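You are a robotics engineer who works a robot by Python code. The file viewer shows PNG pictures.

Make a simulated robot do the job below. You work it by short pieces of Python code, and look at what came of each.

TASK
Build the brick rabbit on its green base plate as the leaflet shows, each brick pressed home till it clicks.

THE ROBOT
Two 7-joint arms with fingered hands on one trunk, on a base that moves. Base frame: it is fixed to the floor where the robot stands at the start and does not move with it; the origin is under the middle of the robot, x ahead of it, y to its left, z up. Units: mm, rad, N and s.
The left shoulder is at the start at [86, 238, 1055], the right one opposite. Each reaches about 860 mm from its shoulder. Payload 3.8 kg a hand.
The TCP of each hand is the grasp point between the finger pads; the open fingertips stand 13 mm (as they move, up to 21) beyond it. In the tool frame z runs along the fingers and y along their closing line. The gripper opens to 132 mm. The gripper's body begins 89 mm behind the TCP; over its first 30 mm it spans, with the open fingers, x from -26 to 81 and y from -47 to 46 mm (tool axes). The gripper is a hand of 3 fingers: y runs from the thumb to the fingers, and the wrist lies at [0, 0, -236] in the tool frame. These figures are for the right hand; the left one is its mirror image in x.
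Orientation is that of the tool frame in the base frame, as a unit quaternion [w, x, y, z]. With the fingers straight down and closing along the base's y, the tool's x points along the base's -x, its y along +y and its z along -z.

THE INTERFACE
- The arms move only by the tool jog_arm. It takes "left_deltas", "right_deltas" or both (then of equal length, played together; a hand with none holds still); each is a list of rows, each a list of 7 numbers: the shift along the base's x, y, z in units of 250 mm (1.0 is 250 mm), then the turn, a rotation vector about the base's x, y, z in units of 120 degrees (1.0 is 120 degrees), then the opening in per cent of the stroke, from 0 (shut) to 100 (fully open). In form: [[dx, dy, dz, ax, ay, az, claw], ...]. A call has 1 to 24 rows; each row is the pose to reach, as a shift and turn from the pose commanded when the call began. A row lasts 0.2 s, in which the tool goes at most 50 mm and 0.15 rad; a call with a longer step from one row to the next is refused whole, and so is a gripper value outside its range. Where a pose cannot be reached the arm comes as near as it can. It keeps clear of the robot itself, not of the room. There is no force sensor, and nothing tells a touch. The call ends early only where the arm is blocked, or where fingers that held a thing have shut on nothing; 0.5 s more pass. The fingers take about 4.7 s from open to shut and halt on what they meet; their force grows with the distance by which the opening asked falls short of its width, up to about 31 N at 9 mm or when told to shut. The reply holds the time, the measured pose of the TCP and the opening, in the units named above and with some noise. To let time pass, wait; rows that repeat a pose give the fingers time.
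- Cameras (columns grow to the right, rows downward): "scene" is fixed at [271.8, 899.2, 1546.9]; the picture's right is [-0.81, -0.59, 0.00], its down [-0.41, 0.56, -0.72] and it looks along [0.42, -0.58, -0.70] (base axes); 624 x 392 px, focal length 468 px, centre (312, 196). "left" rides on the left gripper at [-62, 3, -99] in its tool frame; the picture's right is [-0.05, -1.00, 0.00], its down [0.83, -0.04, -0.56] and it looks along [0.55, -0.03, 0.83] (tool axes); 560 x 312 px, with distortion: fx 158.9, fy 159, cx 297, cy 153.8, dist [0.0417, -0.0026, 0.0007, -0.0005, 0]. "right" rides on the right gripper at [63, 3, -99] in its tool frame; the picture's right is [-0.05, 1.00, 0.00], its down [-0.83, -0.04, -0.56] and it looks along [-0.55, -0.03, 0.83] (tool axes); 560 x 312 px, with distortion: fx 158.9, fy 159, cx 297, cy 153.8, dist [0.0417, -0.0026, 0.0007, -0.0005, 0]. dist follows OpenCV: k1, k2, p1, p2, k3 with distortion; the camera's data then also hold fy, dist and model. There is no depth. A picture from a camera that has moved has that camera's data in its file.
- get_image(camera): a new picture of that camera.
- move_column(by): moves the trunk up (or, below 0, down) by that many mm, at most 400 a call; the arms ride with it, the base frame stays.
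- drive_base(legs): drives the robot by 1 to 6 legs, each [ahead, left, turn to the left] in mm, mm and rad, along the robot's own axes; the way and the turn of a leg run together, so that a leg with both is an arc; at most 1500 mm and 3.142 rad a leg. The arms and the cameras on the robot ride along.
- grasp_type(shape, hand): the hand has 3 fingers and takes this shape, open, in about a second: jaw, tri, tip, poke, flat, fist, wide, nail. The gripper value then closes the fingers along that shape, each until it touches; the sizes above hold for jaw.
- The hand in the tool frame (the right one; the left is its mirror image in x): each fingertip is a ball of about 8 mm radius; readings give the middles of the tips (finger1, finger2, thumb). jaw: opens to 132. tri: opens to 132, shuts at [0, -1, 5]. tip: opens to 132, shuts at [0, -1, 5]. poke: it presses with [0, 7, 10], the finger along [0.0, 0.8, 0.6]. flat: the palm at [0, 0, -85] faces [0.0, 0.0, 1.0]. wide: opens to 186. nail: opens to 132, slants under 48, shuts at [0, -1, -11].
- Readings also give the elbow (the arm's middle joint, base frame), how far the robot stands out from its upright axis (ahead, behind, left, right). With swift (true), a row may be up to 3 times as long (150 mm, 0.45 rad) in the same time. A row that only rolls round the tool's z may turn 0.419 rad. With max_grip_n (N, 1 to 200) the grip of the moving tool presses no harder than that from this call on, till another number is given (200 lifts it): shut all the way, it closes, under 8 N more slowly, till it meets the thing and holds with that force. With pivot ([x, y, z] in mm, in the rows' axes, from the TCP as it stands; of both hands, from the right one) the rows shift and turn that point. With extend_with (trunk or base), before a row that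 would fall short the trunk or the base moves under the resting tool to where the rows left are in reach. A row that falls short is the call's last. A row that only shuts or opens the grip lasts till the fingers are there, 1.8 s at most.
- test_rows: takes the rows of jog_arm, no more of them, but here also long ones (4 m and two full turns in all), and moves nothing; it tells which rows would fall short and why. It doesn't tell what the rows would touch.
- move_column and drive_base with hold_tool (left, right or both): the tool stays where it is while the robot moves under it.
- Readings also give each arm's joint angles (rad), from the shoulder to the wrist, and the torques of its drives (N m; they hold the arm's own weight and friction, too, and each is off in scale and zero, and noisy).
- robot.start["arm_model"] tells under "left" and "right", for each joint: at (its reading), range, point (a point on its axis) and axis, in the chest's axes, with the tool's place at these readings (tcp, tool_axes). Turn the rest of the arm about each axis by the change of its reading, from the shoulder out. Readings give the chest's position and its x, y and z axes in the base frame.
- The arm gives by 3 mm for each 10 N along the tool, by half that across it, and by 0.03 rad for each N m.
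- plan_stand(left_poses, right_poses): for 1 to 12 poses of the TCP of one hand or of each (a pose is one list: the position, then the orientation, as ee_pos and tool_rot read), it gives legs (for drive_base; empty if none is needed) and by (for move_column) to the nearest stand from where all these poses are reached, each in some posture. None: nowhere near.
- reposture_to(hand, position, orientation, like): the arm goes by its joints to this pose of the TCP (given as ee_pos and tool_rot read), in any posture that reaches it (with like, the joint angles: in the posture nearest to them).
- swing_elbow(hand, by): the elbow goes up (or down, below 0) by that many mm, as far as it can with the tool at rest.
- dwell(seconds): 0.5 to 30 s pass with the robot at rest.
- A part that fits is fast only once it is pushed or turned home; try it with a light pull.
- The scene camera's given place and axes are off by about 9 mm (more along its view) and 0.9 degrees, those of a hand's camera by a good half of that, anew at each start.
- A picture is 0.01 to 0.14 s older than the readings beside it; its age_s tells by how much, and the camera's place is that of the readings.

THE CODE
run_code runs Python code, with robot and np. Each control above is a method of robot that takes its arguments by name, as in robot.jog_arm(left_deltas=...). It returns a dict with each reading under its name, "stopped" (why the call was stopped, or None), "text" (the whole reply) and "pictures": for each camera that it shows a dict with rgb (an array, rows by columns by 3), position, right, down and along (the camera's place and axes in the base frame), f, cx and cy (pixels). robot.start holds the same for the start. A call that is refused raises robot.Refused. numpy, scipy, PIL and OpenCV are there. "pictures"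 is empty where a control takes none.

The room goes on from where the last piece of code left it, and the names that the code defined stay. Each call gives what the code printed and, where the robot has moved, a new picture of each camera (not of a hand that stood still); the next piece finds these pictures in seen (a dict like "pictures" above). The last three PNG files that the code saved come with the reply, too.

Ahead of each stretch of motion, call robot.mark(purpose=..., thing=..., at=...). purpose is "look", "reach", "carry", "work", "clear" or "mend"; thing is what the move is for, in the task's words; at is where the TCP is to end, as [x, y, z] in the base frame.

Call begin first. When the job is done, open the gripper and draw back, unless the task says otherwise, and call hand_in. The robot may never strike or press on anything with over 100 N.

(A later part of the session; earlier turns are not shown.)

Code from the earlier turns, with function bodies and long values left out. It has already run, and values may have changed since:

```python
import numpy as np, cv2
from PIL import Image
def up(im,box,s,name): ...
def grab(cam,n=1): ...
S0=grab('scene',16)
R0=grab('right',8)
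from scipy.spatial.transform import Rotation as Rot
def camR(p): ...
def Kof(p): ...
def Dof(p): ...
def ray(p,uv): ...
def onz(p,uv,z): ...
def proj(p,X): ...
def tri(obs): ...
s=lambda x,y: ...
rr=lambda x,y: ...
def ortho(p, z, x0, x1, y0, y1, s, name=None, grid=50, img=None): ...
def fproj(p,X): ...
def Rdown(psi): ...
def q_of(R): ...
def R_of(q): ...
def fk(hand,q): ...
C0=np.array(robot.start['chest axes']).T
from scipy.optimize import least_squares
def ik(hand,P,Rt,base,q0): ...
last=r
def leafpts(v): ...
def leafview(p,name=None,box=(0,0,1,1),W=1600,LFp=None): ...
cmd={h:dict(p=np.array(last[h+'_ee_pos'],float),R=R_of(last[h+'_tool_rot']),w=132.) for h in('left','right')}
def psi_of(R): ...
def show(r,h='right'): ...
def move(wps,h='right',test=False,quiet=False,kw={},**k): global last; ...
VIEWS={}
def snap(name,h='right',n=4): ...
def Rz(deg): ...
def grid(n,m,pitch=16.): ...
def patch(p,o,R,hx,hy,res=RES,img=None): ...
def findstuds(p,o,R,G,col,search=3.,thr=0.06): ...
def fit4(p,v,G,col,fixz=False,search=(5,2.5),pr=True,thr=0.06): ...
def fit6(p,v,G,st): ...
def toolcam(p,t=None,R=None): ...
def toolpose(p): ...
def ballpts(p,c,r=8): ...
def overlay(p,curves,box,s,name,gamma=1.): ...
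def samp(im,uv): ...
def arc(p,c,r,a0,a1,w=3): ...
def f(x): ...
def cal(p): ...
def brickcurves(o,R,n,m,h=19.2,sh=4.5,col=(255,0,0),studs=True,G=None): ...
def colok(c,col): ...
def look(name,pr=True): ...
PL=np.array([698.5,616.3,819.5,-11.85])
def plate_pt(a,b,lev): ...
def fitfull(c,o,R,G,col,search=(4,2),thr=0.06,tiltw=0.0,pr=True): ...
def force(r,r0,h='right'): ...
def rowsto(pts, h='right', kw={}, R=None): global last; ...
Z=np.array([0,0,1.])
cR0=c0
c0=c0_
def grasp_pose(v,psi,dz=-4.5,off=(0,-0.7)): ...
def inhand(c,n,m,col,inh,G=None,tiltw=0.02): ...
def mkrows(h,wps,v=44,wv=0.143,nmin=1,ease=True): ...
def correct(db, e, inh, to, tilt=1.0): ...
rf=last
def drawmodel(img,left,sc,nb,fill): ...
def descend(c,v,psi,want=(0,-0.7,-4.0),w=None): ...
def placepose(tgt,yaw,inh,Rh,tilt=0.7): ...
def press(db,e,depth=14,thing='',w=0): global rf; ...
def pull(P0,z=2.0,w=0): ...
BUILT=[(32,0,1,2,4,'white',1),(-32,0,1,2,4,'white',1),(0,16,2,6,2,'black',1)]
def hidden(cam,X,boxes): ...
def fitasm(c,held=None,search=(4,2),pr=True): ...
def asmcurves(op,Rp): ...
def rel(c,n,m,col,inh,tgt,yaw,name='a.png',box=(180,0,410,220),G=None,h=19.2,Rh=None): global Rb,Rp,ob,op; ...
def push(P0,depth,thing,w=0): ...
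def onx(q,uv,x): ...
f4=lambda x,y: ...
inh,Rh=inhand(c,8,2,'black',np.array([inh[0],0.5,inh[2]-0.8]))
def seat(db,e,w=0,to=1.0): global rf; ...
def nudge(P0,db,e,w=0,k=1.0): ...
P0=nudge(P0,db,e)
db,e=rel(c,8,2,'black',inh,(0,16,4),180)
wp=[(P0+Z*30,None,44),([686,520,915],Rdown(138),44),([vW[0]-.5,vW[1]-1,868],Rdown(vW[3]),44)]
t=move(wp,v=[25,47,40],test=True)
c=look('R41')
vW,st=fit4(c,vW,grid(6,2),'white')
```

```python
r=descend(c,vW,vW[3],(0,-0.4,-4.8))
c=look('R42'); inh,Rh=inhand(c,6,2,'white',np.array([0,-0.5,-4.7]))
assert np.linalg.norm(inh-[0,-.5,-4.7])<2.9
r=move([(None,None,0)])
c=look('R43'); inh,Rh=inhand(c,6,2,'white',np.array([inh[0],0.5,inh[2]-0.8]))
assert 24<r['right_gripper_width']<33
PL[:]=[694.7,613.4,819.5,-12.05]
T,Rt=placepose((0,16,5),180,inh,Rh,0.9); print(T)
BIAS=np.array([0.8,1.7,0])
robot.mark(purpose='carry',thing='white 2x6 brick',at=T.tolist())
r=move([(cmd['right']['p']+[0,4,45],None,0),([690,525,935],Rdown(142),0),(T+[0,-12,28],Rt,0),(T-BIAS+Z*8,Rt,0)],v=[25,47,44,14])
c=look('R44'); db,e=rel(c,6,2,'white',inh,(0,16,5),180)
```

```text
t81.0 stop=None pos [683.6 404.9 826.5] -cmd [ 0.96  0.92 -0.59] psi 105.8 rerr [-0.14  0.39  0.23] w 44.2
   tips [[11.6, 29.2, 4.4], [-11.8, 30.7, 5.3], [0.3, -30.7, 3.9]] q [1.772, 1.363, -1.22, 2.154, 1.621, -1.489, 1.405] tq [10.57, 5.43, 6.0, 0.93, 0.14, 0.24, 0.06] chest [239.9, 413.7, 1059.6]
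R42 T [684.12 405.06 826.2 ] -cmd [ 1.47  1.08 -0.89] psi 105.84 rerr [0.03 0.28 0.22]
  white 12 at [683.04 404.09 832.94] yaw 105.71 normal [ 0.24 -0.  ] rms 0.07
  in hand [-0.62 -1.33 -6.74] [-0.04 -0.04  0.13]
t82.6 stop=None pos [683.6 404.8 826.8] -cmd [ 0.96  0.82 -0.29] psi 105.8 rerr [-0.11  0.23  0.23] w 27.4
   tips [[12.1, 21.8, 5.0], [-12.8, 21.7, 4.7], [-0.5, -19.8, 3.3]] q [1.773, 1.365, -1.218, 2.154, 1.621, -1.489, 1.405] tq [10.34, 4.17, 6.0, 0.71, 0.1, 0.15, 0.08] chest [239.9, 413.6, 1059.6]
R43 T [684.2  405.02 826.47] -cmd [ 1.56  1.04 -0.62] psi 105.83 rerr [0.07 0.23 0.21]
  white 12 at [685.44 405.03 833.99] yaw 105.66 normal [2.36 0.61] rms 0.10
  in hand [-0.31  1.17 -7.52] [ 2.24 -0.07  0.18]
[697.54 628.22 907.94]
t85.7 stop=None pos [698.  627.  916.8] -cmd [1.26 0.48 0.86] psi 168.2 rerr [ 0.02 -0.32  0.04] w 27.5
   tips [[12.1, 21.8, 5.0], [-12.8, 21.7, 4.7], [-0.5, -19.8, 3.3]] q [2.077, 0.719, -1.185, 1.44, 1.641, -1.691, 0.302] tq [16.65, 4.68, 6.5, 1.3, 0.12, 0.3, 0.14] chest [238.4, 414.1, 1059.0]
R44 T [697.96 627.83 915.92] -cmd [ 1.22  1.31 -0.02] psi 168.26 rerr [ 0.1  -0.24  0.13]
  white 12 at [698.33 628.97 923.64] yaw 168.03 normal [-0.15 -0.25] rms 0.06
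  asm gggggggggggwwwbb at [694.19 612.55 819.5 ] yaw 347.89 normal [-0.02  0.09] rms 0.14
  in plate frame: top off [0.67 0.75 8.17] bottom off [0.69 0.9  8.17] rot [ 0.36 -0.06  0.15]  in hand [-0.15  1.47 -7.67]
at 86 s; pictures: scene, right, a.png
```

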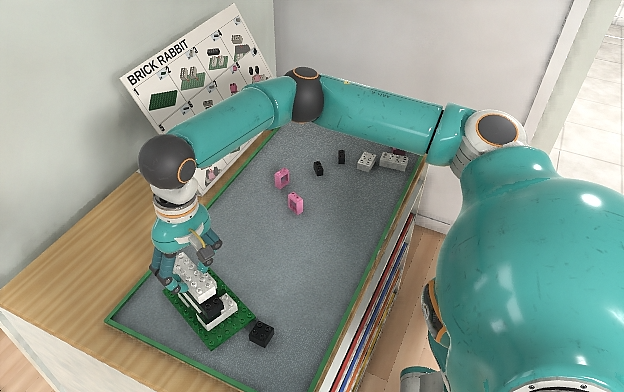

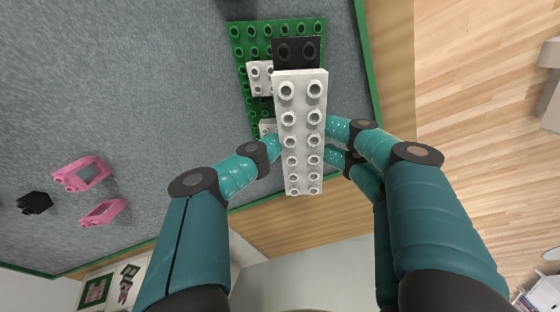

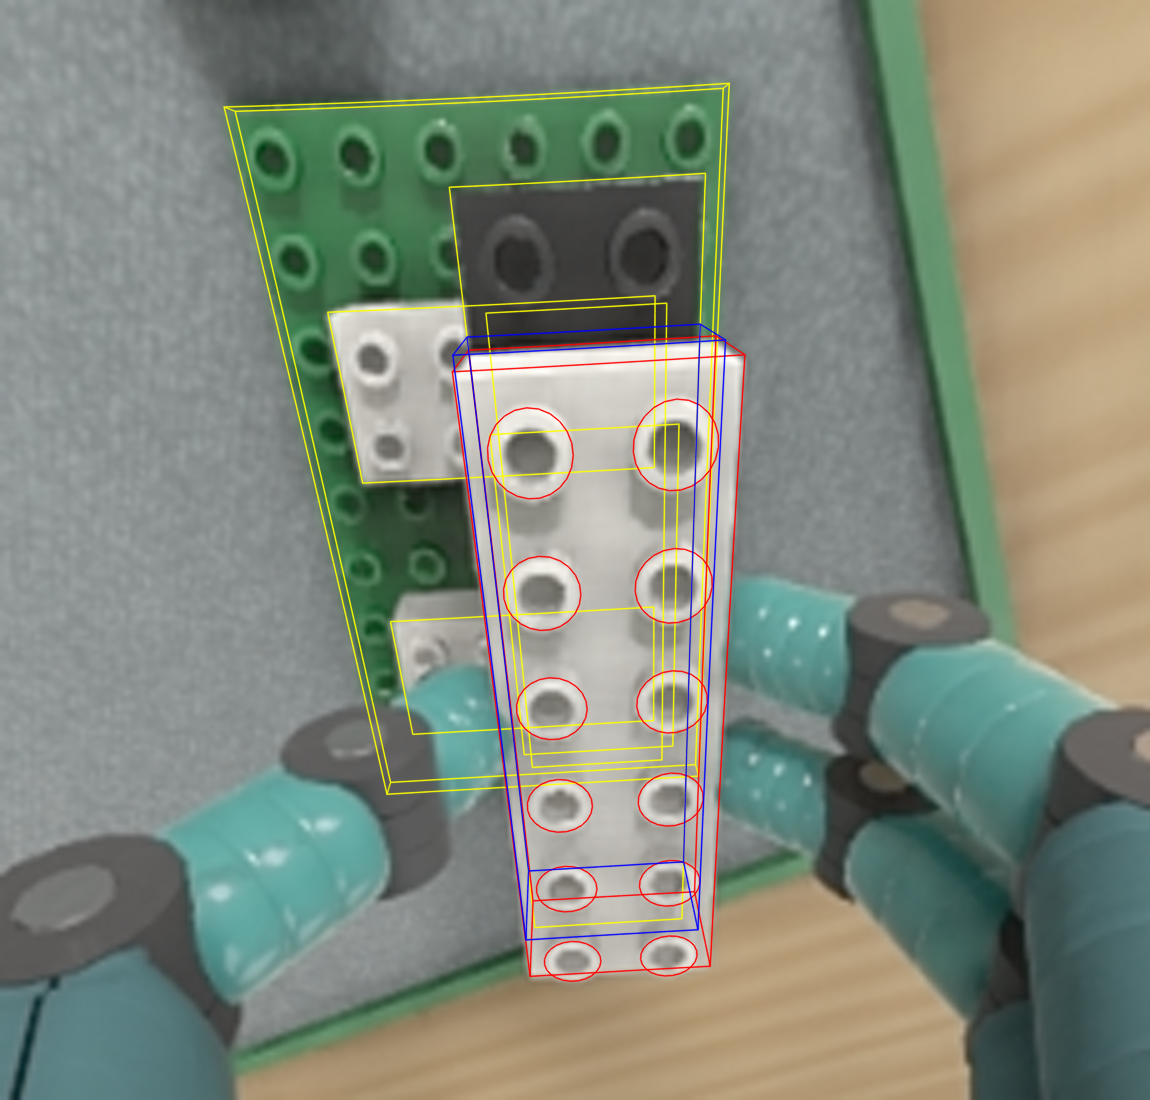

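```python
NV=[100]
def lk(): NV[0]+=1; return look('R%d'%NV[0])
def insert(db,e,meas,thing,depth,w=0):
    P0=seat(db,e,w)
    for k in range(3):
        db,e=meas(lk())
        if np.linalg.norm(db[:2])<0.9 and db[2]<4.2:
            push(P0,depth,thing,w); db,e=meas(lk()); break
        if k==2 or np.linalg.norm(db[:2])>3 or np.linalg.norm(db[:2])<0.4: print('NOT entered'); break
        P0=nudge(P0,db,e,w,0.8)
    return P0,db,e
meas=lambda c: rel(c,6,2,'white',inh,(0,16,5),180)
P0,db,e=insert(db,e,meas,'white 2x6 brick',18)
```

```text
t86.5 stop=None pos [696.2 626.4 912.1] -cmd [0.24 0.55 3.33] psi 168.2 rerr [ 0.12 -0.44  0.15] w 27.5
   tips [[12.1, 21.8, 5.0], [-12.8, 21.7, 4.7], [-0.5, -19.8, 3.3]] q [2.066, 0.723, -1.185, 1.454, 1.632, -1.682, 0.309] tq [12.91, 2.72, 4.25, 0.44, 0.02, 0.28, 0.04] chest [238.1, 413.9, 1059.2]
R101 T [696.89 626.39 911.83] -cmd [0.93 0.54 3.06] psi 168.06 rerr [ 0.25 -0.28  0.05]
  white 12 at [697.38 627.46 919.68] yaw 167.95 normal [-0.19 -0.47] rms 0.08
  asm gggggggggggwwbb at [694.26 611.66 819.6 ] yaw 347.83 normal [0.11 0.1 ] rms 0.14
  in plate frame: top off [-0.44 -0.1   4.12] bottom off [-0.36  0.16  4.12] rot [ 0.63 -0.18  0.12]  in hand [-0.28  1.47 -7.8 ]
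t87.8 stop=None pos [698.2 625.4 907.8] -cmd [ 2.24 -0.45 18.03] psi 168.2 rerr [ 0.8  -0.63  0.15] w 29.9
   tips [[12.1, 21.8, 5.0], [-12.8, 21.7, 4.7], [-0.4, -20.4, 2.9]] q [2.051, 0.724, -1.183, 1.466, 1.616, -1.669, 0.314] tq [1.69, -0.64, -3.54, 2.24, 0.75, 0.63, 0.08] chest [236.5, 411.5, 1061.0]
F [ -2.12   2.59 -32.03]
R102 T [696.17 626.7  906.44] -cmd [ 0.21  0.86 16.67] psi 167.95 rerr [ 0.91 -0.69 -0.05]
  white 12 at [696.71 628.38 916.46] yaw 167.98 normal [-0.31  0.63] rms 0.08
  asm gggggggggggwwbb at [693.85 612.06 819.42] yaw 347.80 normal [0.02 0.14] rms 0.09
  in plate frame: top off [-0.63  0.33  1.08] bottom off [-0.45  0.15  1.08] rot [-0.42 -0.42  0.17]  in hand [-0.25  2.28 -9.91]
at 88 s; pictures: scene, right, a.png
```

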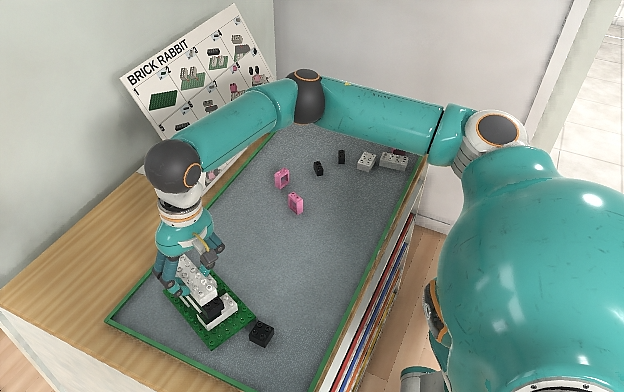

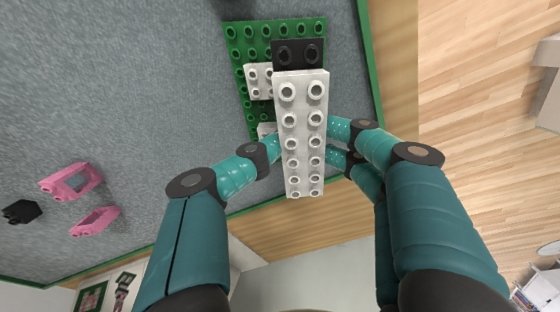

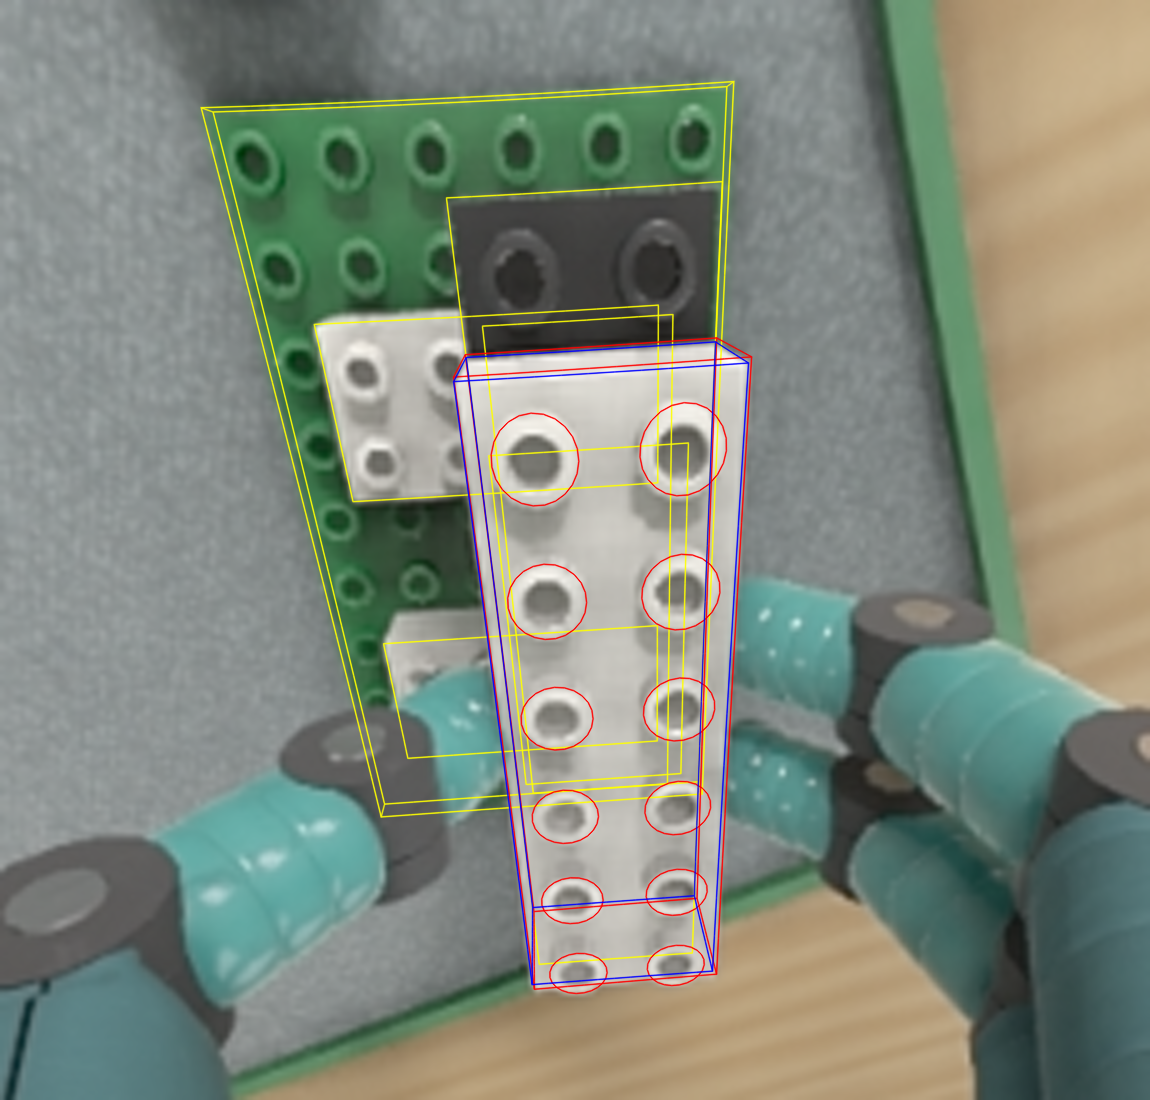

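```python
rowsto([(P0+Z*-20.5,0),(P0+Z*-23,0)]); print('F',force(last,rf))
db,e=meas(lk())
```

```text
t88.3 stop=None pos [696.2 625.9 907. ] -cmd [ 0.24  0.05 22.23] psi 168.0 rerr [ 1.   -0.88  0.03] w 30.8
   tips [[12.1, 21.8, 5.0], [-11.8, 21.6, 3.0], [0.1, -19.3, 1.4]] q [2.047, 0.726, -1.182, 1.47, 1.613, -1.663, 0.314] tq [-1.46, -1.47, -5.16, 1.65, 0.39, 0.44, 0.01] chest [236.2, 411.3, 1061.1]
F [ -0.52   2.55 -37.43]
R103 T [698.58 625.91 905.94] -cmd [ 2.62  0.06 21.17] psi 168.04 rerr [ 1.2  -0.74  0.04]
  white 12 at [699.2  627.22 916.32] yaw 168.00 normal [0.09 0.07] rms 0.08
  asm gggggggggggwwbb at [696.11 611.26 819.71] yaw 347.90 normal [ 0.06 -0.  ] rms 0.13
  in plate frame: top off [-0.42  0.24  0.61] bottom off [-0.43  0.21  0.61] rot [-0.08  0.01  0.1 ]  in hand [ -0.41   2.01 -10.28]
at 88 s; pictures: scene, a.png
```

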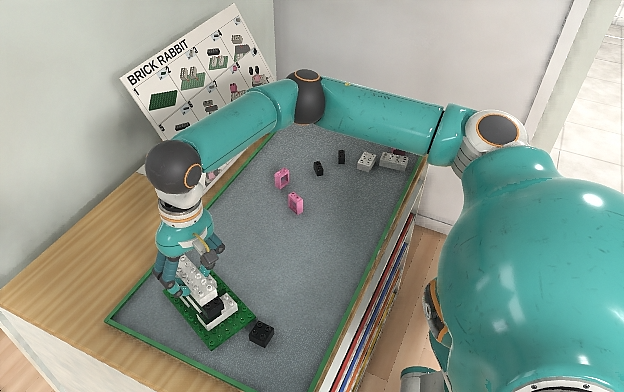

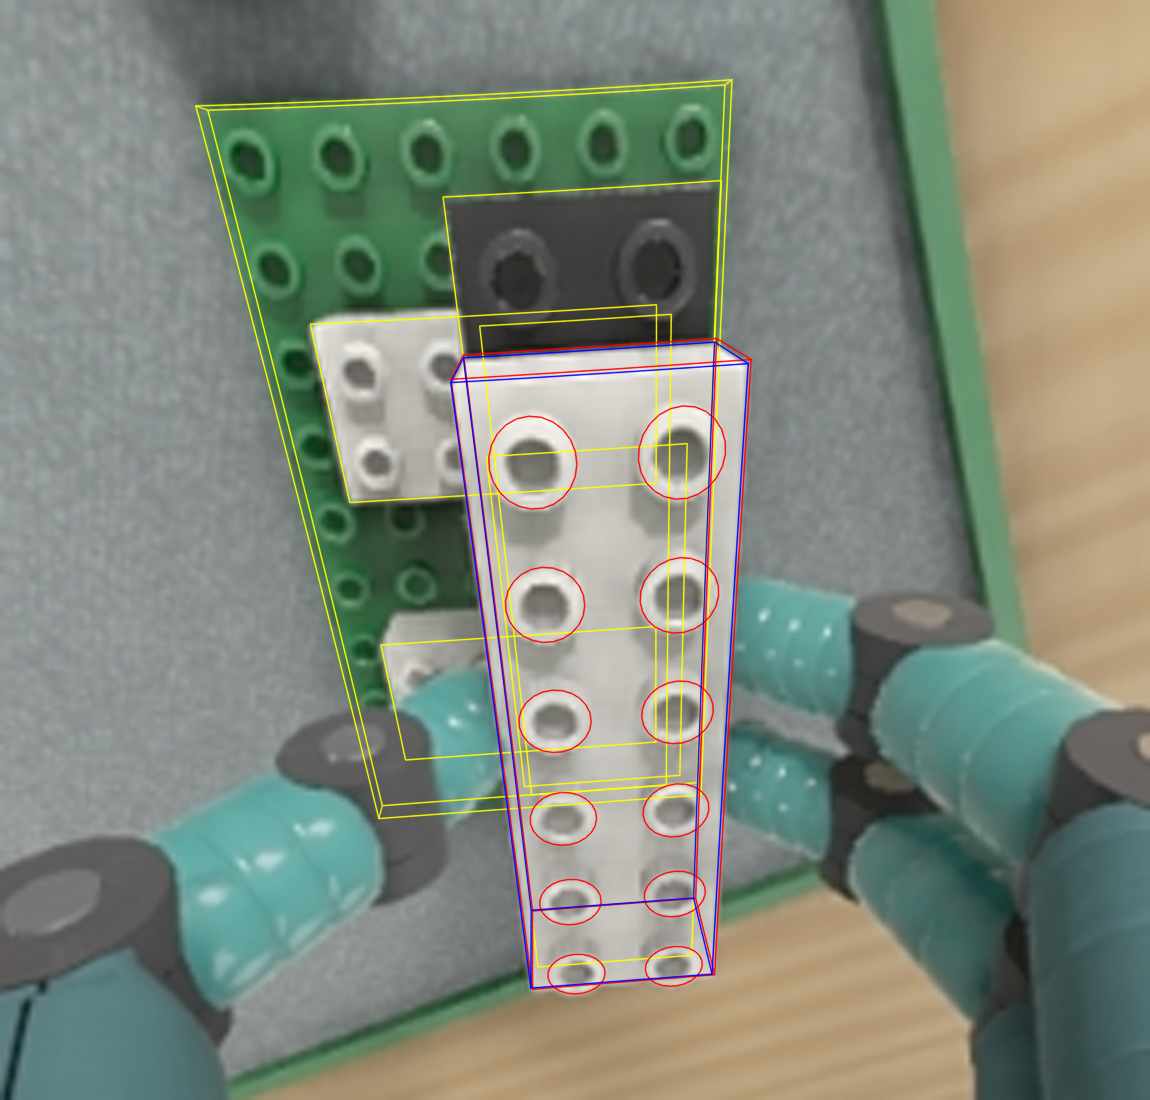

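```python
rowsto([(P0+Z*-26,0)]); print('F',force(last,rf))
z1=db[2]; db,e=meas(lk())
assert z1-db[2]<0.3
rowsto([(P0+Z*a,0) for a in(-18,-9,-2,3.0)]); print('F',force(last,rf))
db,e=meas(lk())
```

```text
t88.7 stop=None pos [696.2 626.  906.6] -cmd [ 0.24  0.15 24.83] psi 168.0 rerr [ 1.11 -0.89  0.03] w 31.1
   tips [[11.6, 21.4, 4.2], [-11.8, 21.6, 3.0], [0.1, -19.3, 1.4]] q [2.046, 0.726, -1.182, 1.47, 1.609, -1.662, 0.316] tq [-3.31, -3.24, -6.97, 1.75, 0.54, 0.74, 0.08] chest [236.0, 411.0, 1061.1]
F [ -1.04   4.13 -43.22]
R104 T [698.62 626.07 905.61] -cmd [ 2.66  0.22 23.84] psi 168.00 rerr [ 1.31 -0.83  0.  ]
  white 12 at [699.28 627.39 916.27] yaw 167.99 normal [-0.09  0.05] rms 0.06
  asm gggggggggggwwbb at [696.16 611.32 819.81] yaw 347.86 normal [0.02 0.02] rms 0.14
  in plate frame: top off [-0.36  0.33  0.47] bottom off [-0.31  0.32  0.47] rot [-0.01 -0.12  0.13]  in hand [ -0.45   2.07 -10.55]
t89.9 stop=None pos [696.4 626.5 910.1] -cmd [ 0.44  0.65 -0.67] psi 168.1 rerr [ 0.03 -0.2   0.04] w 30.1
   tips [[11.9, 21.9, 4.4], [-11.9, 22.2, 5.5], [0.1, -19.3, 1.4]] q [2.077, 0.728, -1.199, 1.459, 1.646, -1.674, 0.314] tq [17.4, 3.48, 6.44, 0.35, 0.12, 0.13, -0.02] chest [239.0, 414.7, 1058.3]
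F [ 0.1  -0.54  0.37]
R105 T [695.93 625.92 910.75] -cmd [-0.03  0.07 -0.01] psi 168.10 rerr [ 0.13 -0.19  0.09]
  white 12 at [696.39 627.33 919.28] yaw 168.04 normal [-0.32  1.27] rms 0.05
  asm ggggggwwbb at [693.67 609.39 823.12] yaw 347.95 normal [-0.2   1.17] rms 0.18
  in plate frame: top off [-0.35  0.25  0.5 ] bottom off [-0.29  0.22  0.5 ] rot [-0.07 -0.14  0.1 ]  in hand [-0.17  1.8  -8.46]
at 90 s; pictures: scene, right, a.png
```

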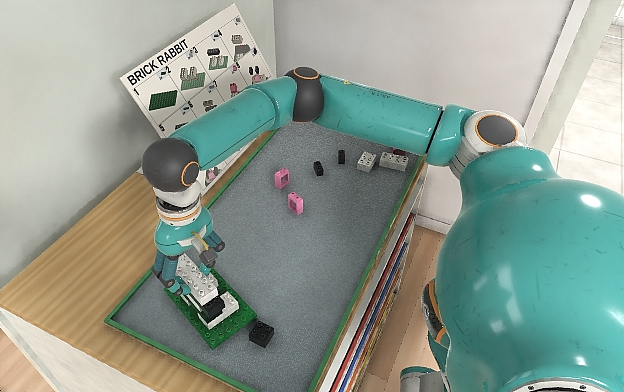

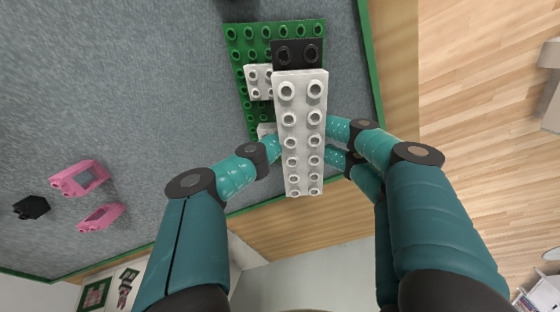

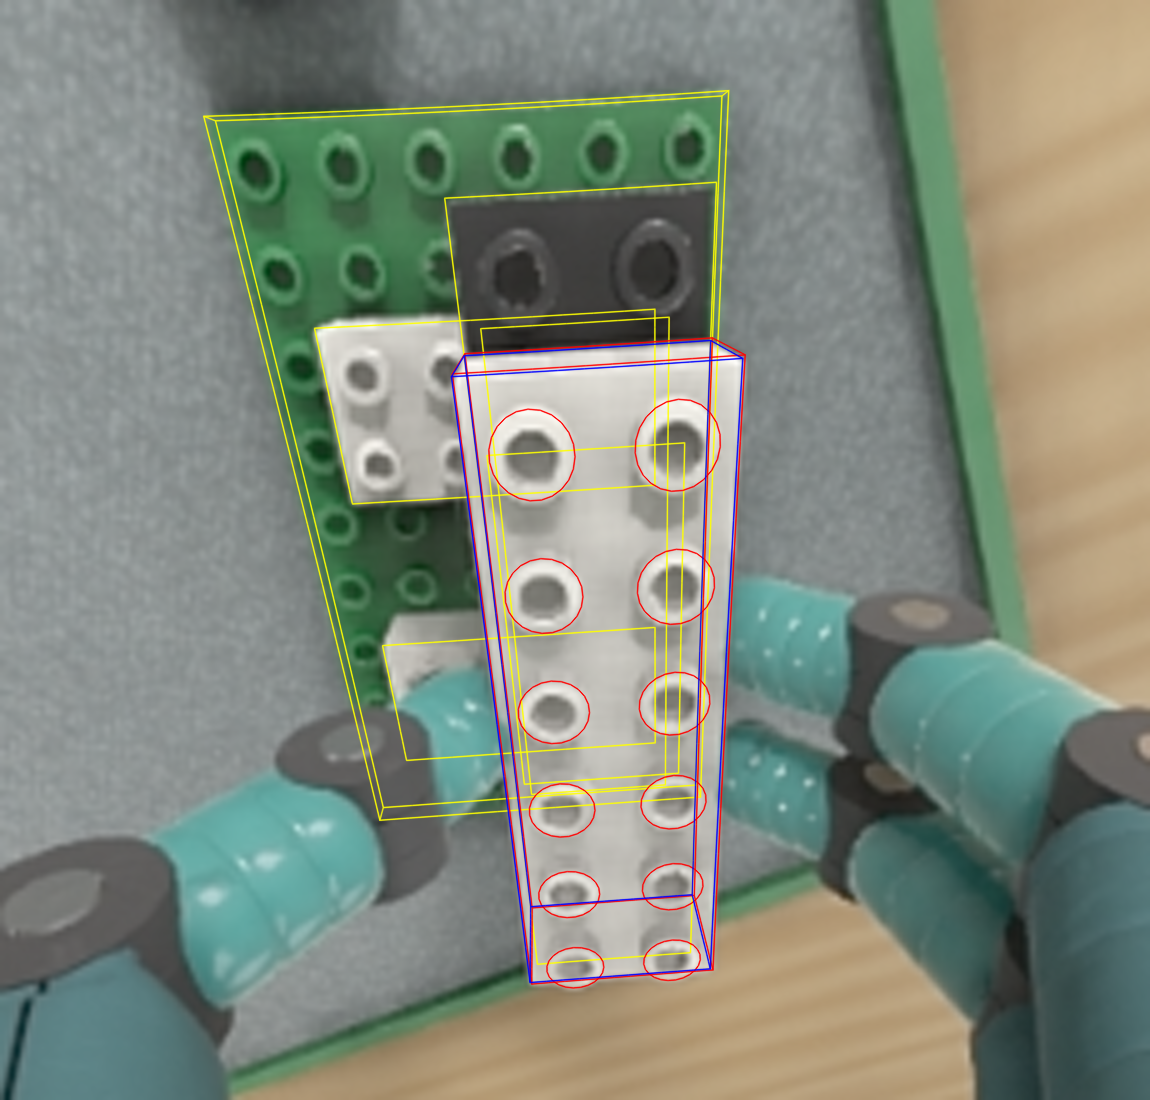

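```python
ims=[ortho(cal(VIEWS[n]),832.5,570,780,-40,220,3,None,50) for n in('R41','R33')]+[ortho(cR0,832.5,570,780,-40,220,3,None,50)]
Image.fromarray(np.hstack(ims[::2])).save('a.png')
a=overlay(S0,[],(375,135,415,175),20,None); b=overlay(R0,[],(280,155,320,195),20,None)
Image.fromarray(np.hstack([a,b])).save('b.png')
overlay(VIEWS['R41'],[],(215,220,330,295),12,'c.png',.7);
```

```text
at 90 s; pictures: a.png, b.png, c.png
```

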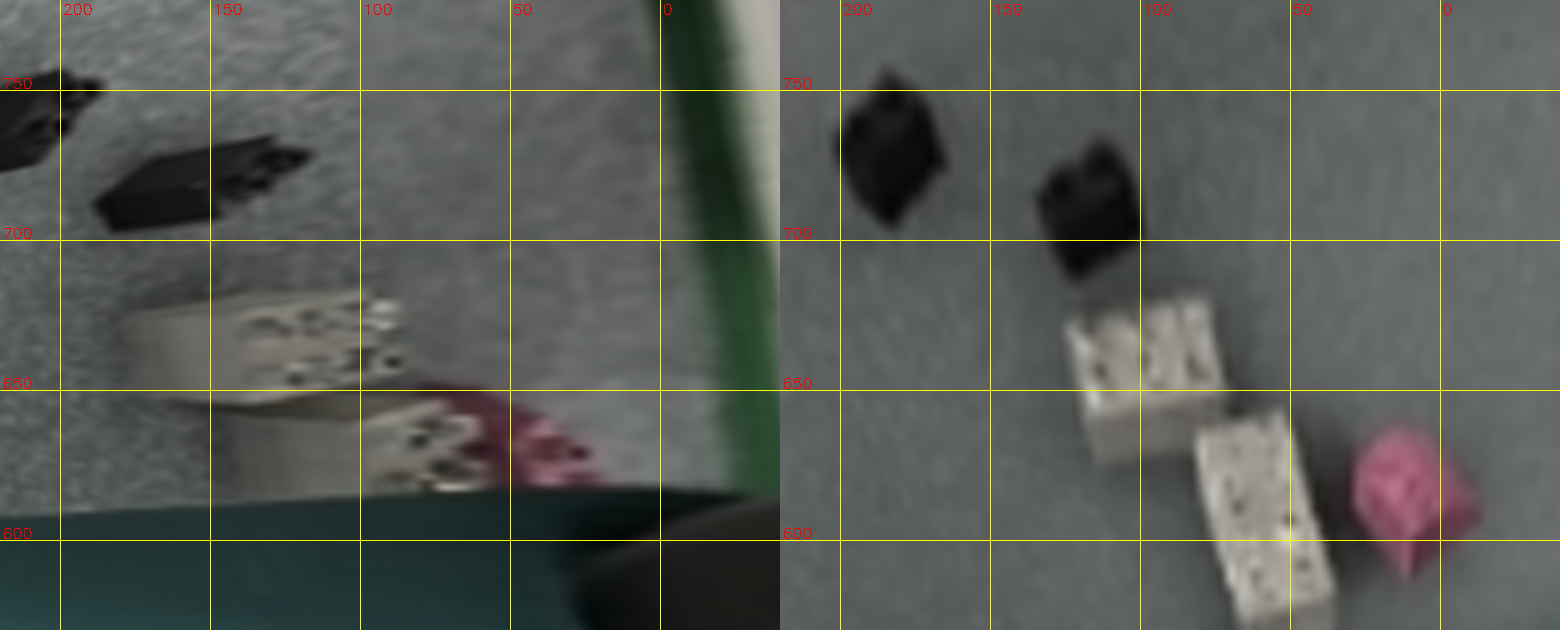

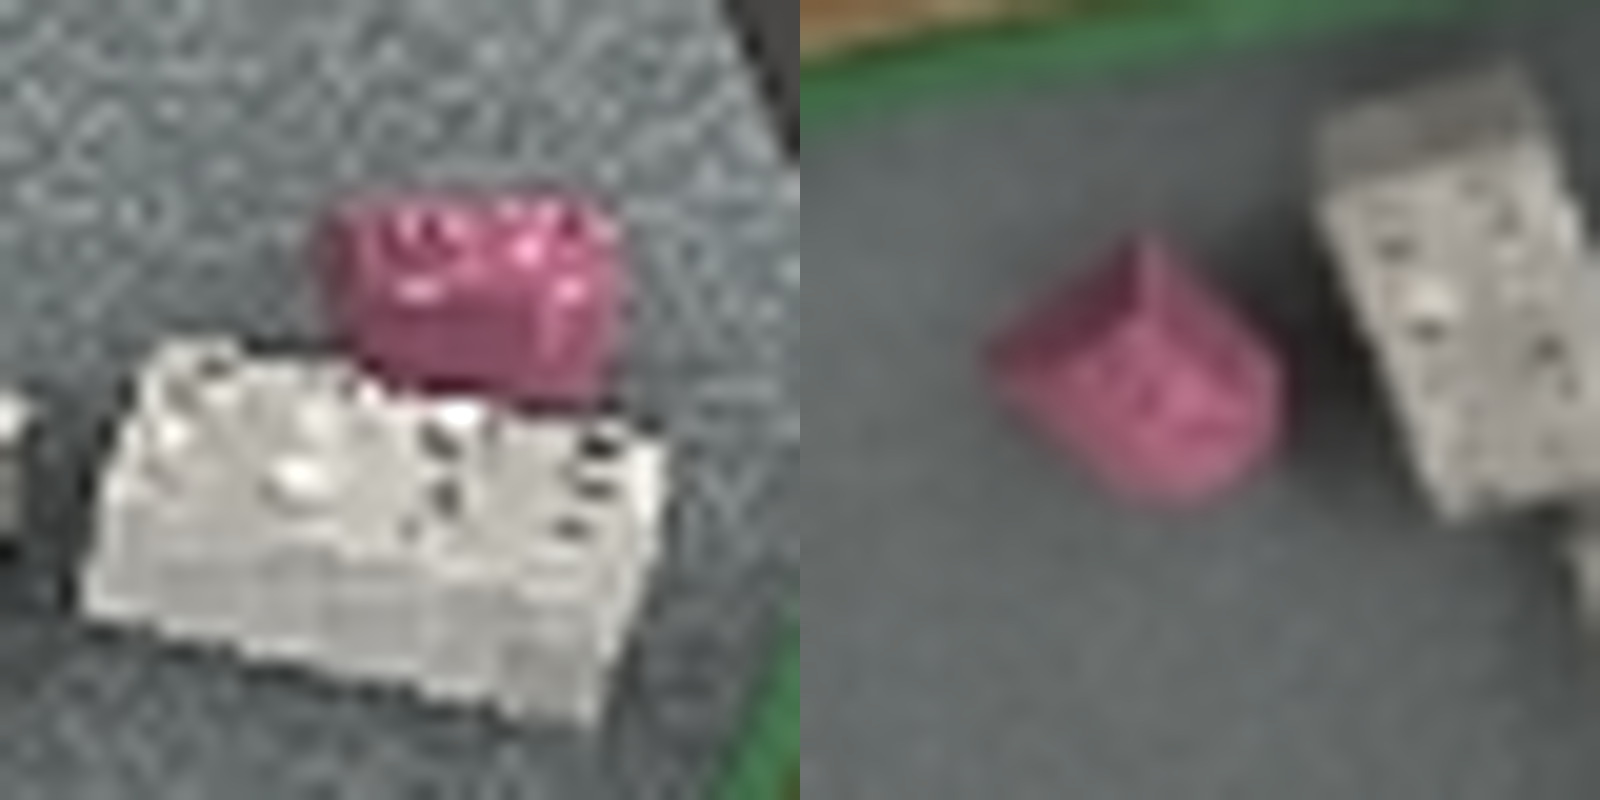

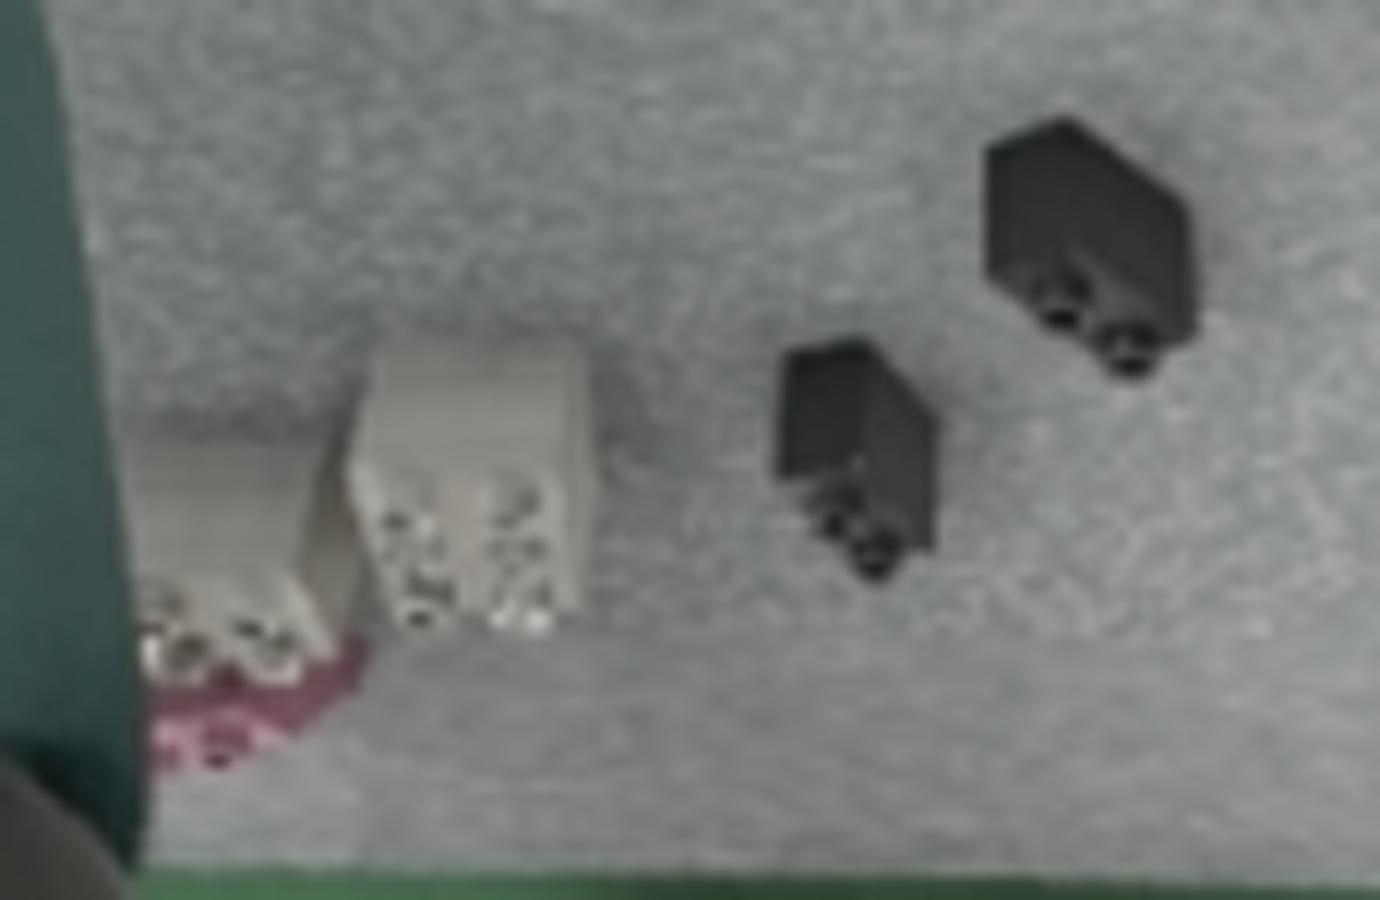

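```python
BUILT.append((0,16,5,6,2,'white',1))
robot.mark(purpose='clear',thing='white 2x6 brick',at=(P0+Z*32).tolist())
r=rowsto([(P0+Z*-1.2,0),(P0+Z*-1.2,42)])
wp=[(P0+Z*32,None,42),([680,320,915],Rdown(152),42),([628,12,868],Rdown(133),42)]
t=move(wp,v=[25,47,47],test=True)
assert 'every row' in t['text']
robot.mark(purpose='reach',thing='pink slope brick (nose)',at=[628,11,828])
r=move(wp,v=[25,47,47])
c=lk(); ortho(c,832.5,570,780,-40,220,5,'b.png',20); overlay(c,[],(180,0,460,220),5,'a.png',.7);
```

```text
t91.5 stop=None pos [696.4 626.2 907.8] -cmd [0.44 0.35 1.23] psi 168.1 rerr [ 0.03 -0.2   0.04] w 41.5
   tips [[11.8, 29.0, 4.1], [-11.7, 27.8, 4.9], [-0.1, -29.2, 3.8]] q [2.072, 0.724, -1.203, 1.457, 1.641, -1.67, 0.312] tq [16.97, 4.07, 6.04, 0.52, 0.09, 0.15, -0.02] chest [239.1, 414.7, 1058.5]
16 right hand would fall short: row 15, 16 (row 15: joint 2 at its end (1 is at the shoulder); short by 39.0 mm and 0.035 rad; another posture of the arm reaches the last pose; with extend_with the robot looks for a place from which the rows are in reach)
right fingertips at the last pose, as now bent (base frame): [[642.0, 40.0, 864.0], [657.0, 22.0, 864.0], [607.0, -8.0, 865.0]]
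Traceback (most recent call last):
  File "code50", line 7, in <module>
    assert 'every row' in t['text']
           ^^^^^^^^^^^^^^^^^^^^^^^^
AssertionError
at 91 s; pictures: scene, right
```

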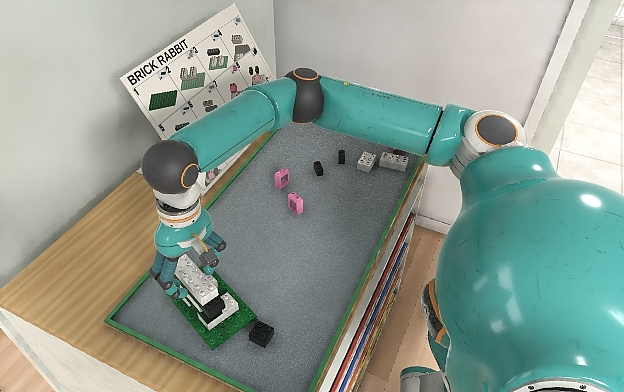

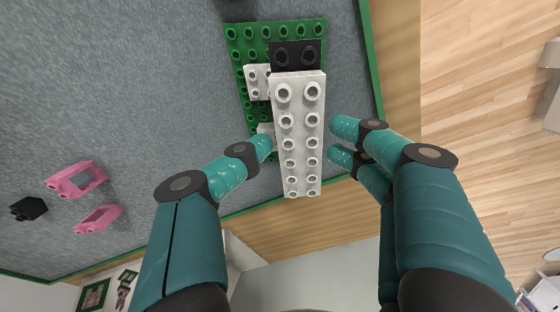

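```python
def ike(P,Rt,base,q0,ez):
    B=Rot.from_euler('z',base[2]).as_matrix(); C=B@C0; c_=B@c0+[base[0],base[1],0]
    def f(q):
        p,R,pts=fk('right',q); return np.r_[C@p+c_-P,300*Rot.from_matrix(C@R@Rt.T).as_rotvec(),(C@pts[3]+c_)[2]-ez]
    s=least_squares(f,q0); return s.x,round(np.linalg.norm(s.fun),1),C@fk('right',s.x)[2][3]+c_
print(last['right_elbow'],last['robot x, y, heading'])
qn=np.array([1.5,2.3,-1.3,2.1,1.8,-1.4,0])
for base in[(200,395,.475),(200,395,.3),(200,395,.2)]:
  print(base)
  for P,psi in[([628,11,828],133),([628,11,868],133),([611,58,828],194),([722,622,965],168),([722,622,1010],168)]:
    for ez in(980,1040,1100,1160): print(P,ez,*ike(np.array(P),Rdown(psi),base,qn if P[1]<300 else np.array(last['right_joint angles']),ez))
```

```text
[696.5, 321.7, 1102.1] [200.1, 395.1, 0.475]
(200, 395, 0.475)
[628, 11, 828] 980 [ 2.69  2.86 -2.01  2.23  1.39 -1.88 -0.33] 0.0 [355.43 -78.95 980.  ]
[628, 11, 828] 1040 [ 2.45  2.77 -1.98  2.23  1.5  -1.66 -0.3 ] 0.0 [ 347.86  -91.08 1040.  ]
[628, 11, 828] 1100 [ 2.18  2.7  -1.91  2.24  1.6  -1.45 -0.3 ] 0.0 [ 349.34  -91.8  1100.  ]
[628, 11, 828] 1160 [ 1.89  2.64 -1.81  2.25  1.72 -1.23 -0.32] 0.0 [ 359.9   -80.94 1160.  ]
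[628, 11, 868] 980 [ 2.75  2.82 -1.9   2.22  1.47 -2.01 -0.3 ] 0.0 [371.54 -79.91 980.  ]
[628, 11, 868] 1040 [ 2.48  2.76 -1.85  2.23  1.58 -1.79 -0.29] 0.0 [ 354.52  -91.78 1040.  ]
[628, 11, 868] 1100 [ 2.2   2.71 -1.77  2.23  1.68 -1.57 -0.3 ] 0.0 [ 346.99  -91.5  1100.  ]
[628, 11, 868] 1160 [ 1.91  2.68 -1.68  2.24  1.8  -1.36 -0.34] 0.0 [ 348.41  -79.66 1160.  ]
[611, 58, 828] 980 [ 2.7   2.85 -2.06  2.38  1.42 -1.87 -1.21] 0.0 [358.92 -79.24 980.  ]
[611, 58, 828] 1040 [ 2.45  2.76 -2.    2.39  1.51 -1.66 -1.19] 0.0 [ 353.13  -91.66 1040.  ]
[611, 58, 828] 1100 [ 2.19  2.68 -1.91  2.4   1.59 -1.45 -1.18] 0.0 [ 354.89  -92.4  1100.  ]
[611, 58, 828] 1160 [ 1.89  2.63 -1.78  2.4   1.68 -1.23 -1.2 ] 0.0 [ 364.18  -81.3  1160.  ]
[722, 622, 965] 980 [ 1.8  -0.02  0.18  1.27 -0.   -2.49 -0.49] 1.6 [590.1  465.9  980.98]
[722, 622, 965] 1040 [ 1.89  0.47 -0.57  1.26  1.17 -2.18  0.13] 0.0 [ 675.32  374.45 1040.  ]
[722, 622, 965] 1100 [ 2.06  0.65 -0.97  1.27  1.54 -1.92  0.2 ] 0.0 [ 688.84  342.5  1100.  ]
[722, 622, 965] 1160 [ 2.27  0.74 -1.36  1.28  1.83 -1.68  0.17] 0.0 [ 681.74  328.48 1160.  ]
[722, 622, 1010] 980 [ 1.84 -0.01  0.19  1.31 -0.   -2.55 -0.49] 25.2 [592.37 468.71 996.04]
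[722, 622, 1010] 1040 [ 1.92  0.29 -0.24  1.18  0.79 -2.4  -0.04] 0.0 [ 648.19  418.36 1040.  ]
[722, 622, 1010] 1100 [ 2.07  0.56 -0.76  1.19  1.4  -2.1   0.16] 0.0 [ 679.47  364.58 1100.  ]
[722, 622, 1010] 1160 [ 2.26  0.7  -1.19  1.2   1.75 -1.85  0.16] 0.0 [ 677.96  338.99 1160.  ]
(200, 395, 0.3)
[628, 11, 828] 980 [ 2.97  2.63 -2.3   2.19  1.37 -1.88 -0.22] 0.0 [ 366.92 -108.26  980.  ]
[628, 11, 828] 1040 [ 2.7   2.5  -2.21  2.2   1.48 -1.66 -0.19] 0.0 [ 361.35 -122.4  1040.  ]
[628, 11, 828] 1100 [ 2.36  2.4  -2.02  2.21  1.6  -1.45 -0.18] 0.0 [ 363.34 -123.8  1100.  ]
[628, 11, 828] 1160 [ 1.89  2.34 -1.71  2.22  1.72 -1.23 -0.2 ] 0.0 [ 372.64 -111.97 1160.  ]
[628, 11, 868] 980 [ 3.05  2.61 -2.22  2.18  1.44 -2.02 -0.2 ] 0.0 [ 382.68 -106.7   980.  ]
[628, 11, 868] 1040 [ 2.75  2.49 -2.1   2.19  1.56 -1.79 -0.18] 0.0 [ 367.91 -122.07 1040.  ]
[628, 11, 868] 1100 [ 2.38  2.41 -1.9   2.21  1.67 -1.58 -0.18] 0.0 [ 361.   -123.84 1100.  ]
[628, 11, 868] 1160 [ 1.92  2.37 -1.6   2.21  1.8  -1.36 -0.22] 0.0 [ 361.22 -112.36 1160.  ]
[611, 58, 828] 980 [ 3.01  2.61 -2.37  2.33  1.39 -1.88 -1.1 ] 0.0 [ 376.46 -107.44  980.  ]
[611, 58, 828] 1040 [ 2.75  2.47 -2.26  2.34  1.49 -1.66 -1.07] 0.0 [ 373.12 -121.75 1040.  ]
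[611, 58, 828] 1100 [ 2.39  2.36 -2.05  2.36  1.58 -1.45 -1.06] 0.0 [ 375.66 -123.19 1100.  ]
[611, 58, 828] 1160 [ 1.89  2.3  -1.68  2.37  1.69 -1.23 -1.07] 0.0 [ 383.61 -111.18 1160.  ]
[722, 622, 965] 980 [ 1.86 -0.17  0.15  1.13 -0.   -2.36 -0.5 ] 23.3 [562.03 436.27 993.46]
[722, 622, 965] 1040 [ 1.97  0.09 -0.31  0.96  0.71 -2.22 -0.18] 0.0 [ 609.99  396.34 1040.  ]
[722, 622, 965] 1100 [ 2.13  0.34 -0.91  0.97  1.39 -1.94  0.01] 0.0 [ 637.97  353.37 1100.  ]
[722, 622, 965] 1160 [ 2.34  0.44 -1.39  0.98  1.83 -1.68 -0.  ] 0.0 [ 632.68  339.51 1160.  ]
[722, 622, 1010] 980 [ 1.91 -0.16  0.17  1.18 -0.   -2.42 -0.5 ] 45.0 [ 563.75  438.39 1006.72]
[722, 622, 1010] 1040 [ 2.03 -0.14  0.22  0.96 -0.   -2.36 -0.5 ] 11.5 [ 566.79  442.32 1045.94]
[722, 622, 1010] 1100 [ 2.14  0.22 -0.57  0.86  1.07 -2.13 -0.09] 0.0 [ 620.45  381.65 1100.  ]
[722, 622, 1010] 1160 [ 2.33  0.39 -1.17  0.87  1.68 -1.85 -0.03] 0.0 [ 625.88  352.19 1160.  ]
(200, 395, 0.2)
[628, 11, 828] 980 [ 3.22  2.54 -2.54  2.14  1.35 -1.88 -0.18] 0.0 [ 371.87 -118.54  980.  ]
[628, 11, 828] 1040 [ 2.97  2.37 -2.46  2.15  1.47 -1.66 -0.14] 0.0 [ 367.42 -133.9  1040.  ]
[628, 11, 828] 1100 [ 2.58  2.23 -2.21  2.17  1.59 -1.45 -0.13] 0.0 [ 369.93 -136.02 1100.  ]
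[628, 11, 828] 1160 [ 1.82  2.16 -1.6   2.18  1.74 -1.23 -0.15] 0.0 [ 378.76 -123.94 1160.  ]
[628, 11, 868] 980 [ 3.32  2.53 -2.48  2.13  1.41 -2.02 -0.16] 0.0 [ 387.08 -115.46  980.  ]
[628, 11, 868] 1040 [ 3.03  2.37 -2.37  2.15  1.53 -1.79 -0.13] 0.0 [ 373.76 -132.94 1040.  ]
[628, 11, 868] 1100 [ 2.6   2.25 -2.09  2.16  1.66 -1.58 -0.14] 0.0 [ 367.64 -136.26 1100.  ]
[628, 11, 868] 1160 [ 1.9   2.2  -1.53  2.17  1.8  -1.36 -0.17] 0.0 [ 367.6  -125.31 1160.  ]
[611, 58, 828] 980 [ 3.28  2.52 -2.64  2.27  1.37 -1.88 -1.06] 0.0 [ 383.04 -116.39  980.  ]
[611, 58, 828] 1040 [ 3.06  2.35 -2.56  2.28  1.47 -1.66 -1.03] 0.0 [ 380.99 -131.72 1040.  ]
[611, 58, 828] 1100 [ 2.67  2.2  -2.3   2.3   1.57 -1.45 -1.01] 0.0 [ 384.29 -133.88 1100.  ]
[611, 58, 828] 1160 [ 1.8   2.12 -1.53  2.32  1.7  -1.23 -1.02] 0.0 [ 391.89 -121.77 1160.  ]
[722, 622, 965] 980 [ 1.9  -0.25  0.14  1.06 -0.   -2.28 -0.51] 36.5 [ 544.84  420.66 1000.03]
[722, 622, 965] 1040 [ 2.04 -0.23  0.21  0.81 -0.   -2.21 -0.51] 6.5 [ 548.63  425.45 1042.87]
[722, 622, 965] 1100 [ 2.18  0.13 -0.77  0.74  1.2  -1.95 -0.15] 0.0 [ 598.8   368.93 1100.  ]
[722, 622, 965] 1160 [ 2.39  0.25 -1.43  0.75  1.87 -1.68 -0.14] 0.0 [ 595.69  353.99 1160.  ]
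[722, 622, 1010] 980 [ 1.94 -0.24  0.16  1.11 -0.   -2.35 -0.51] 57.1 [ 546.32  422.46 1012.45]
[722, 622, 1010] 1040 [ 2.07 -0.22  0.23  0.89 -0.   -2.29 -0.51] 25.5 [ 548.99  425.95 1052.23]
[722, 622, 1010] 1100 [ 2.23 -0.18  0.31  0.61 -0.01 -2.18 -0.52] 0.9 [ 548.05  425.63 1100.3 ]
[722, 622, 1010] 1160 [ 2.39  0.18 -1.13  0.6   1.61 -1.86 -0.19] 0.0 [ 583.72  371.17 1160.  ]
at 91 s; pictures: none, as the robot has not moved
```

```python
base=(222,420,.28)
for P,psi in[([628,11,828],133),([611,58,828],194),([722,622,1010],168)]: print(P,*ike(np.array(P),Rdown(psi),base,qn if P[1]<300 else np.array(last['right_joint angles']),1140))
r=move([(P0+Z*32,None,42),([690,540,940],Rdown(165),42)],v=[25,45])
robot.mark(purpose='reach',thing='pink slope brick (nose)',at=[628,11,828])
def drive_to(x,y,th):
    global last
    x0,y0,t0=last['robot x, y, heading']; dth=th-t0; k=np.sinc(dth/2/np.pi); d=Rz(-np.degrees(t0+dth/2))@[x-x0,y-y0,0]/k
    r=robot.drive_base(legs=[[float(d[0]),float(d[1]),float(dth)]]); last=r; x1,y1,t1=r['robot x, y, heading']; B=Rz(np.degrees(t1-t0))
    for h in cmd: cmd[h]=dict(p=B@(cmd[h]['p']-[x0,y0,0])+[x1,y1,0],R=B@cmd[h]['R'],w=cmd[h]['w'])
    print(r['robot x, y, heading']); show(r); return r
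r=drive_to(*base)
wp=[([690,220,905],Rdown(143),42),([628,12,868],Rdown(133),42)]
t=move(wp,v=[47,47],test=True)
assert 'every row' in t['text']
r=move(wp,v=[47,47])
c=lk(); ortho(c,832.5,570,780,-40,220,5,'b.png',20); overlay(c,[],(180,0,460,220),5,'a.png',.7);
```

```text
[628, 11, 828] [ 2.04  2.42 -1.83  2.22  1.68 -1.3  -0.27] 0.0 [ 358.9   -95.51 1140.  ]
[611, 58, 828] [ 2.05  2.4  -1.81  2.38  1.65 -1.31 -1.15] 0.0 [ 365.82  -95.76 1140.  ]
[722, 622, 1010] [ 2.24  0.44 -1.02  1.1   1.6  -1.93  0.1 ] 0.0 [ 662.19  348.86 1140.  ]
t93.0 stop=None pos [691.6 539.1 940.1] -cmd [ 1.6 -0.9  0.1] psi 164.8 rerr [ 0.07 -0.36 -0.17] w 41.7
   tips [[11.8, 29.0, 4.1], [-11.7, 28.6, 5.2], [-0.4, -29.5, 4.4]] q [2.061, 0.97, -1.143, 1.735, 1.745, -1.747, 0.424] tq [14.97, 2.94, 6.27, 0.13, 0.22, 0.01, 0.01] chest [239.2, 414.8, 1058.2]
[207.5, 402.3, 0.41]
t95.8 stop=stopped in leg 1: the robot was blocked (the scanner: something stands in the base's way); the commanded pose is now the measured one pos [707.  512.8 940.2] -cmd [ 1.22 -2.27  0.2 ] psi 160.9 rerr [ 0.06 -0.36 -0.39] w 41.7
   tips [[11.8, 29.0, 4.1], [-11.7, 28.6, 5.2], [-0.4, -29.5, 4.4]] q [2.061, 0.969, -1.145, 1.731, 1.745, -1.749, 0.422] tq [14.6, 4.1, 6.56, 0.14, 0.16, 0.15, 0.07] chest [248.3, 420.0, 1058.2]
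13 right hand would fall short: row 13 (row 13: joint 2 at its end (1 is at the shoulder); short by 14.0 mm and 0.017 rad; another posture of the arm reaches the last pose; with extend_with the robot looks for a place from which the rows are in reach)
right fingertips at the last pose, as now bent (base frame): [[643.0, 38.0, 863.0], [659.0, 20.0, 863.0], [608.0, -11.0, 864.0]]
Traceback (most recent call last):
  File "code52", line 15, in <module>
    assert 'every row' in t['text']
           ^^^^^^^^^^^^^^^^^^^^^^^^
AssertionError
at 96 s; pictures: scene, right, left
```

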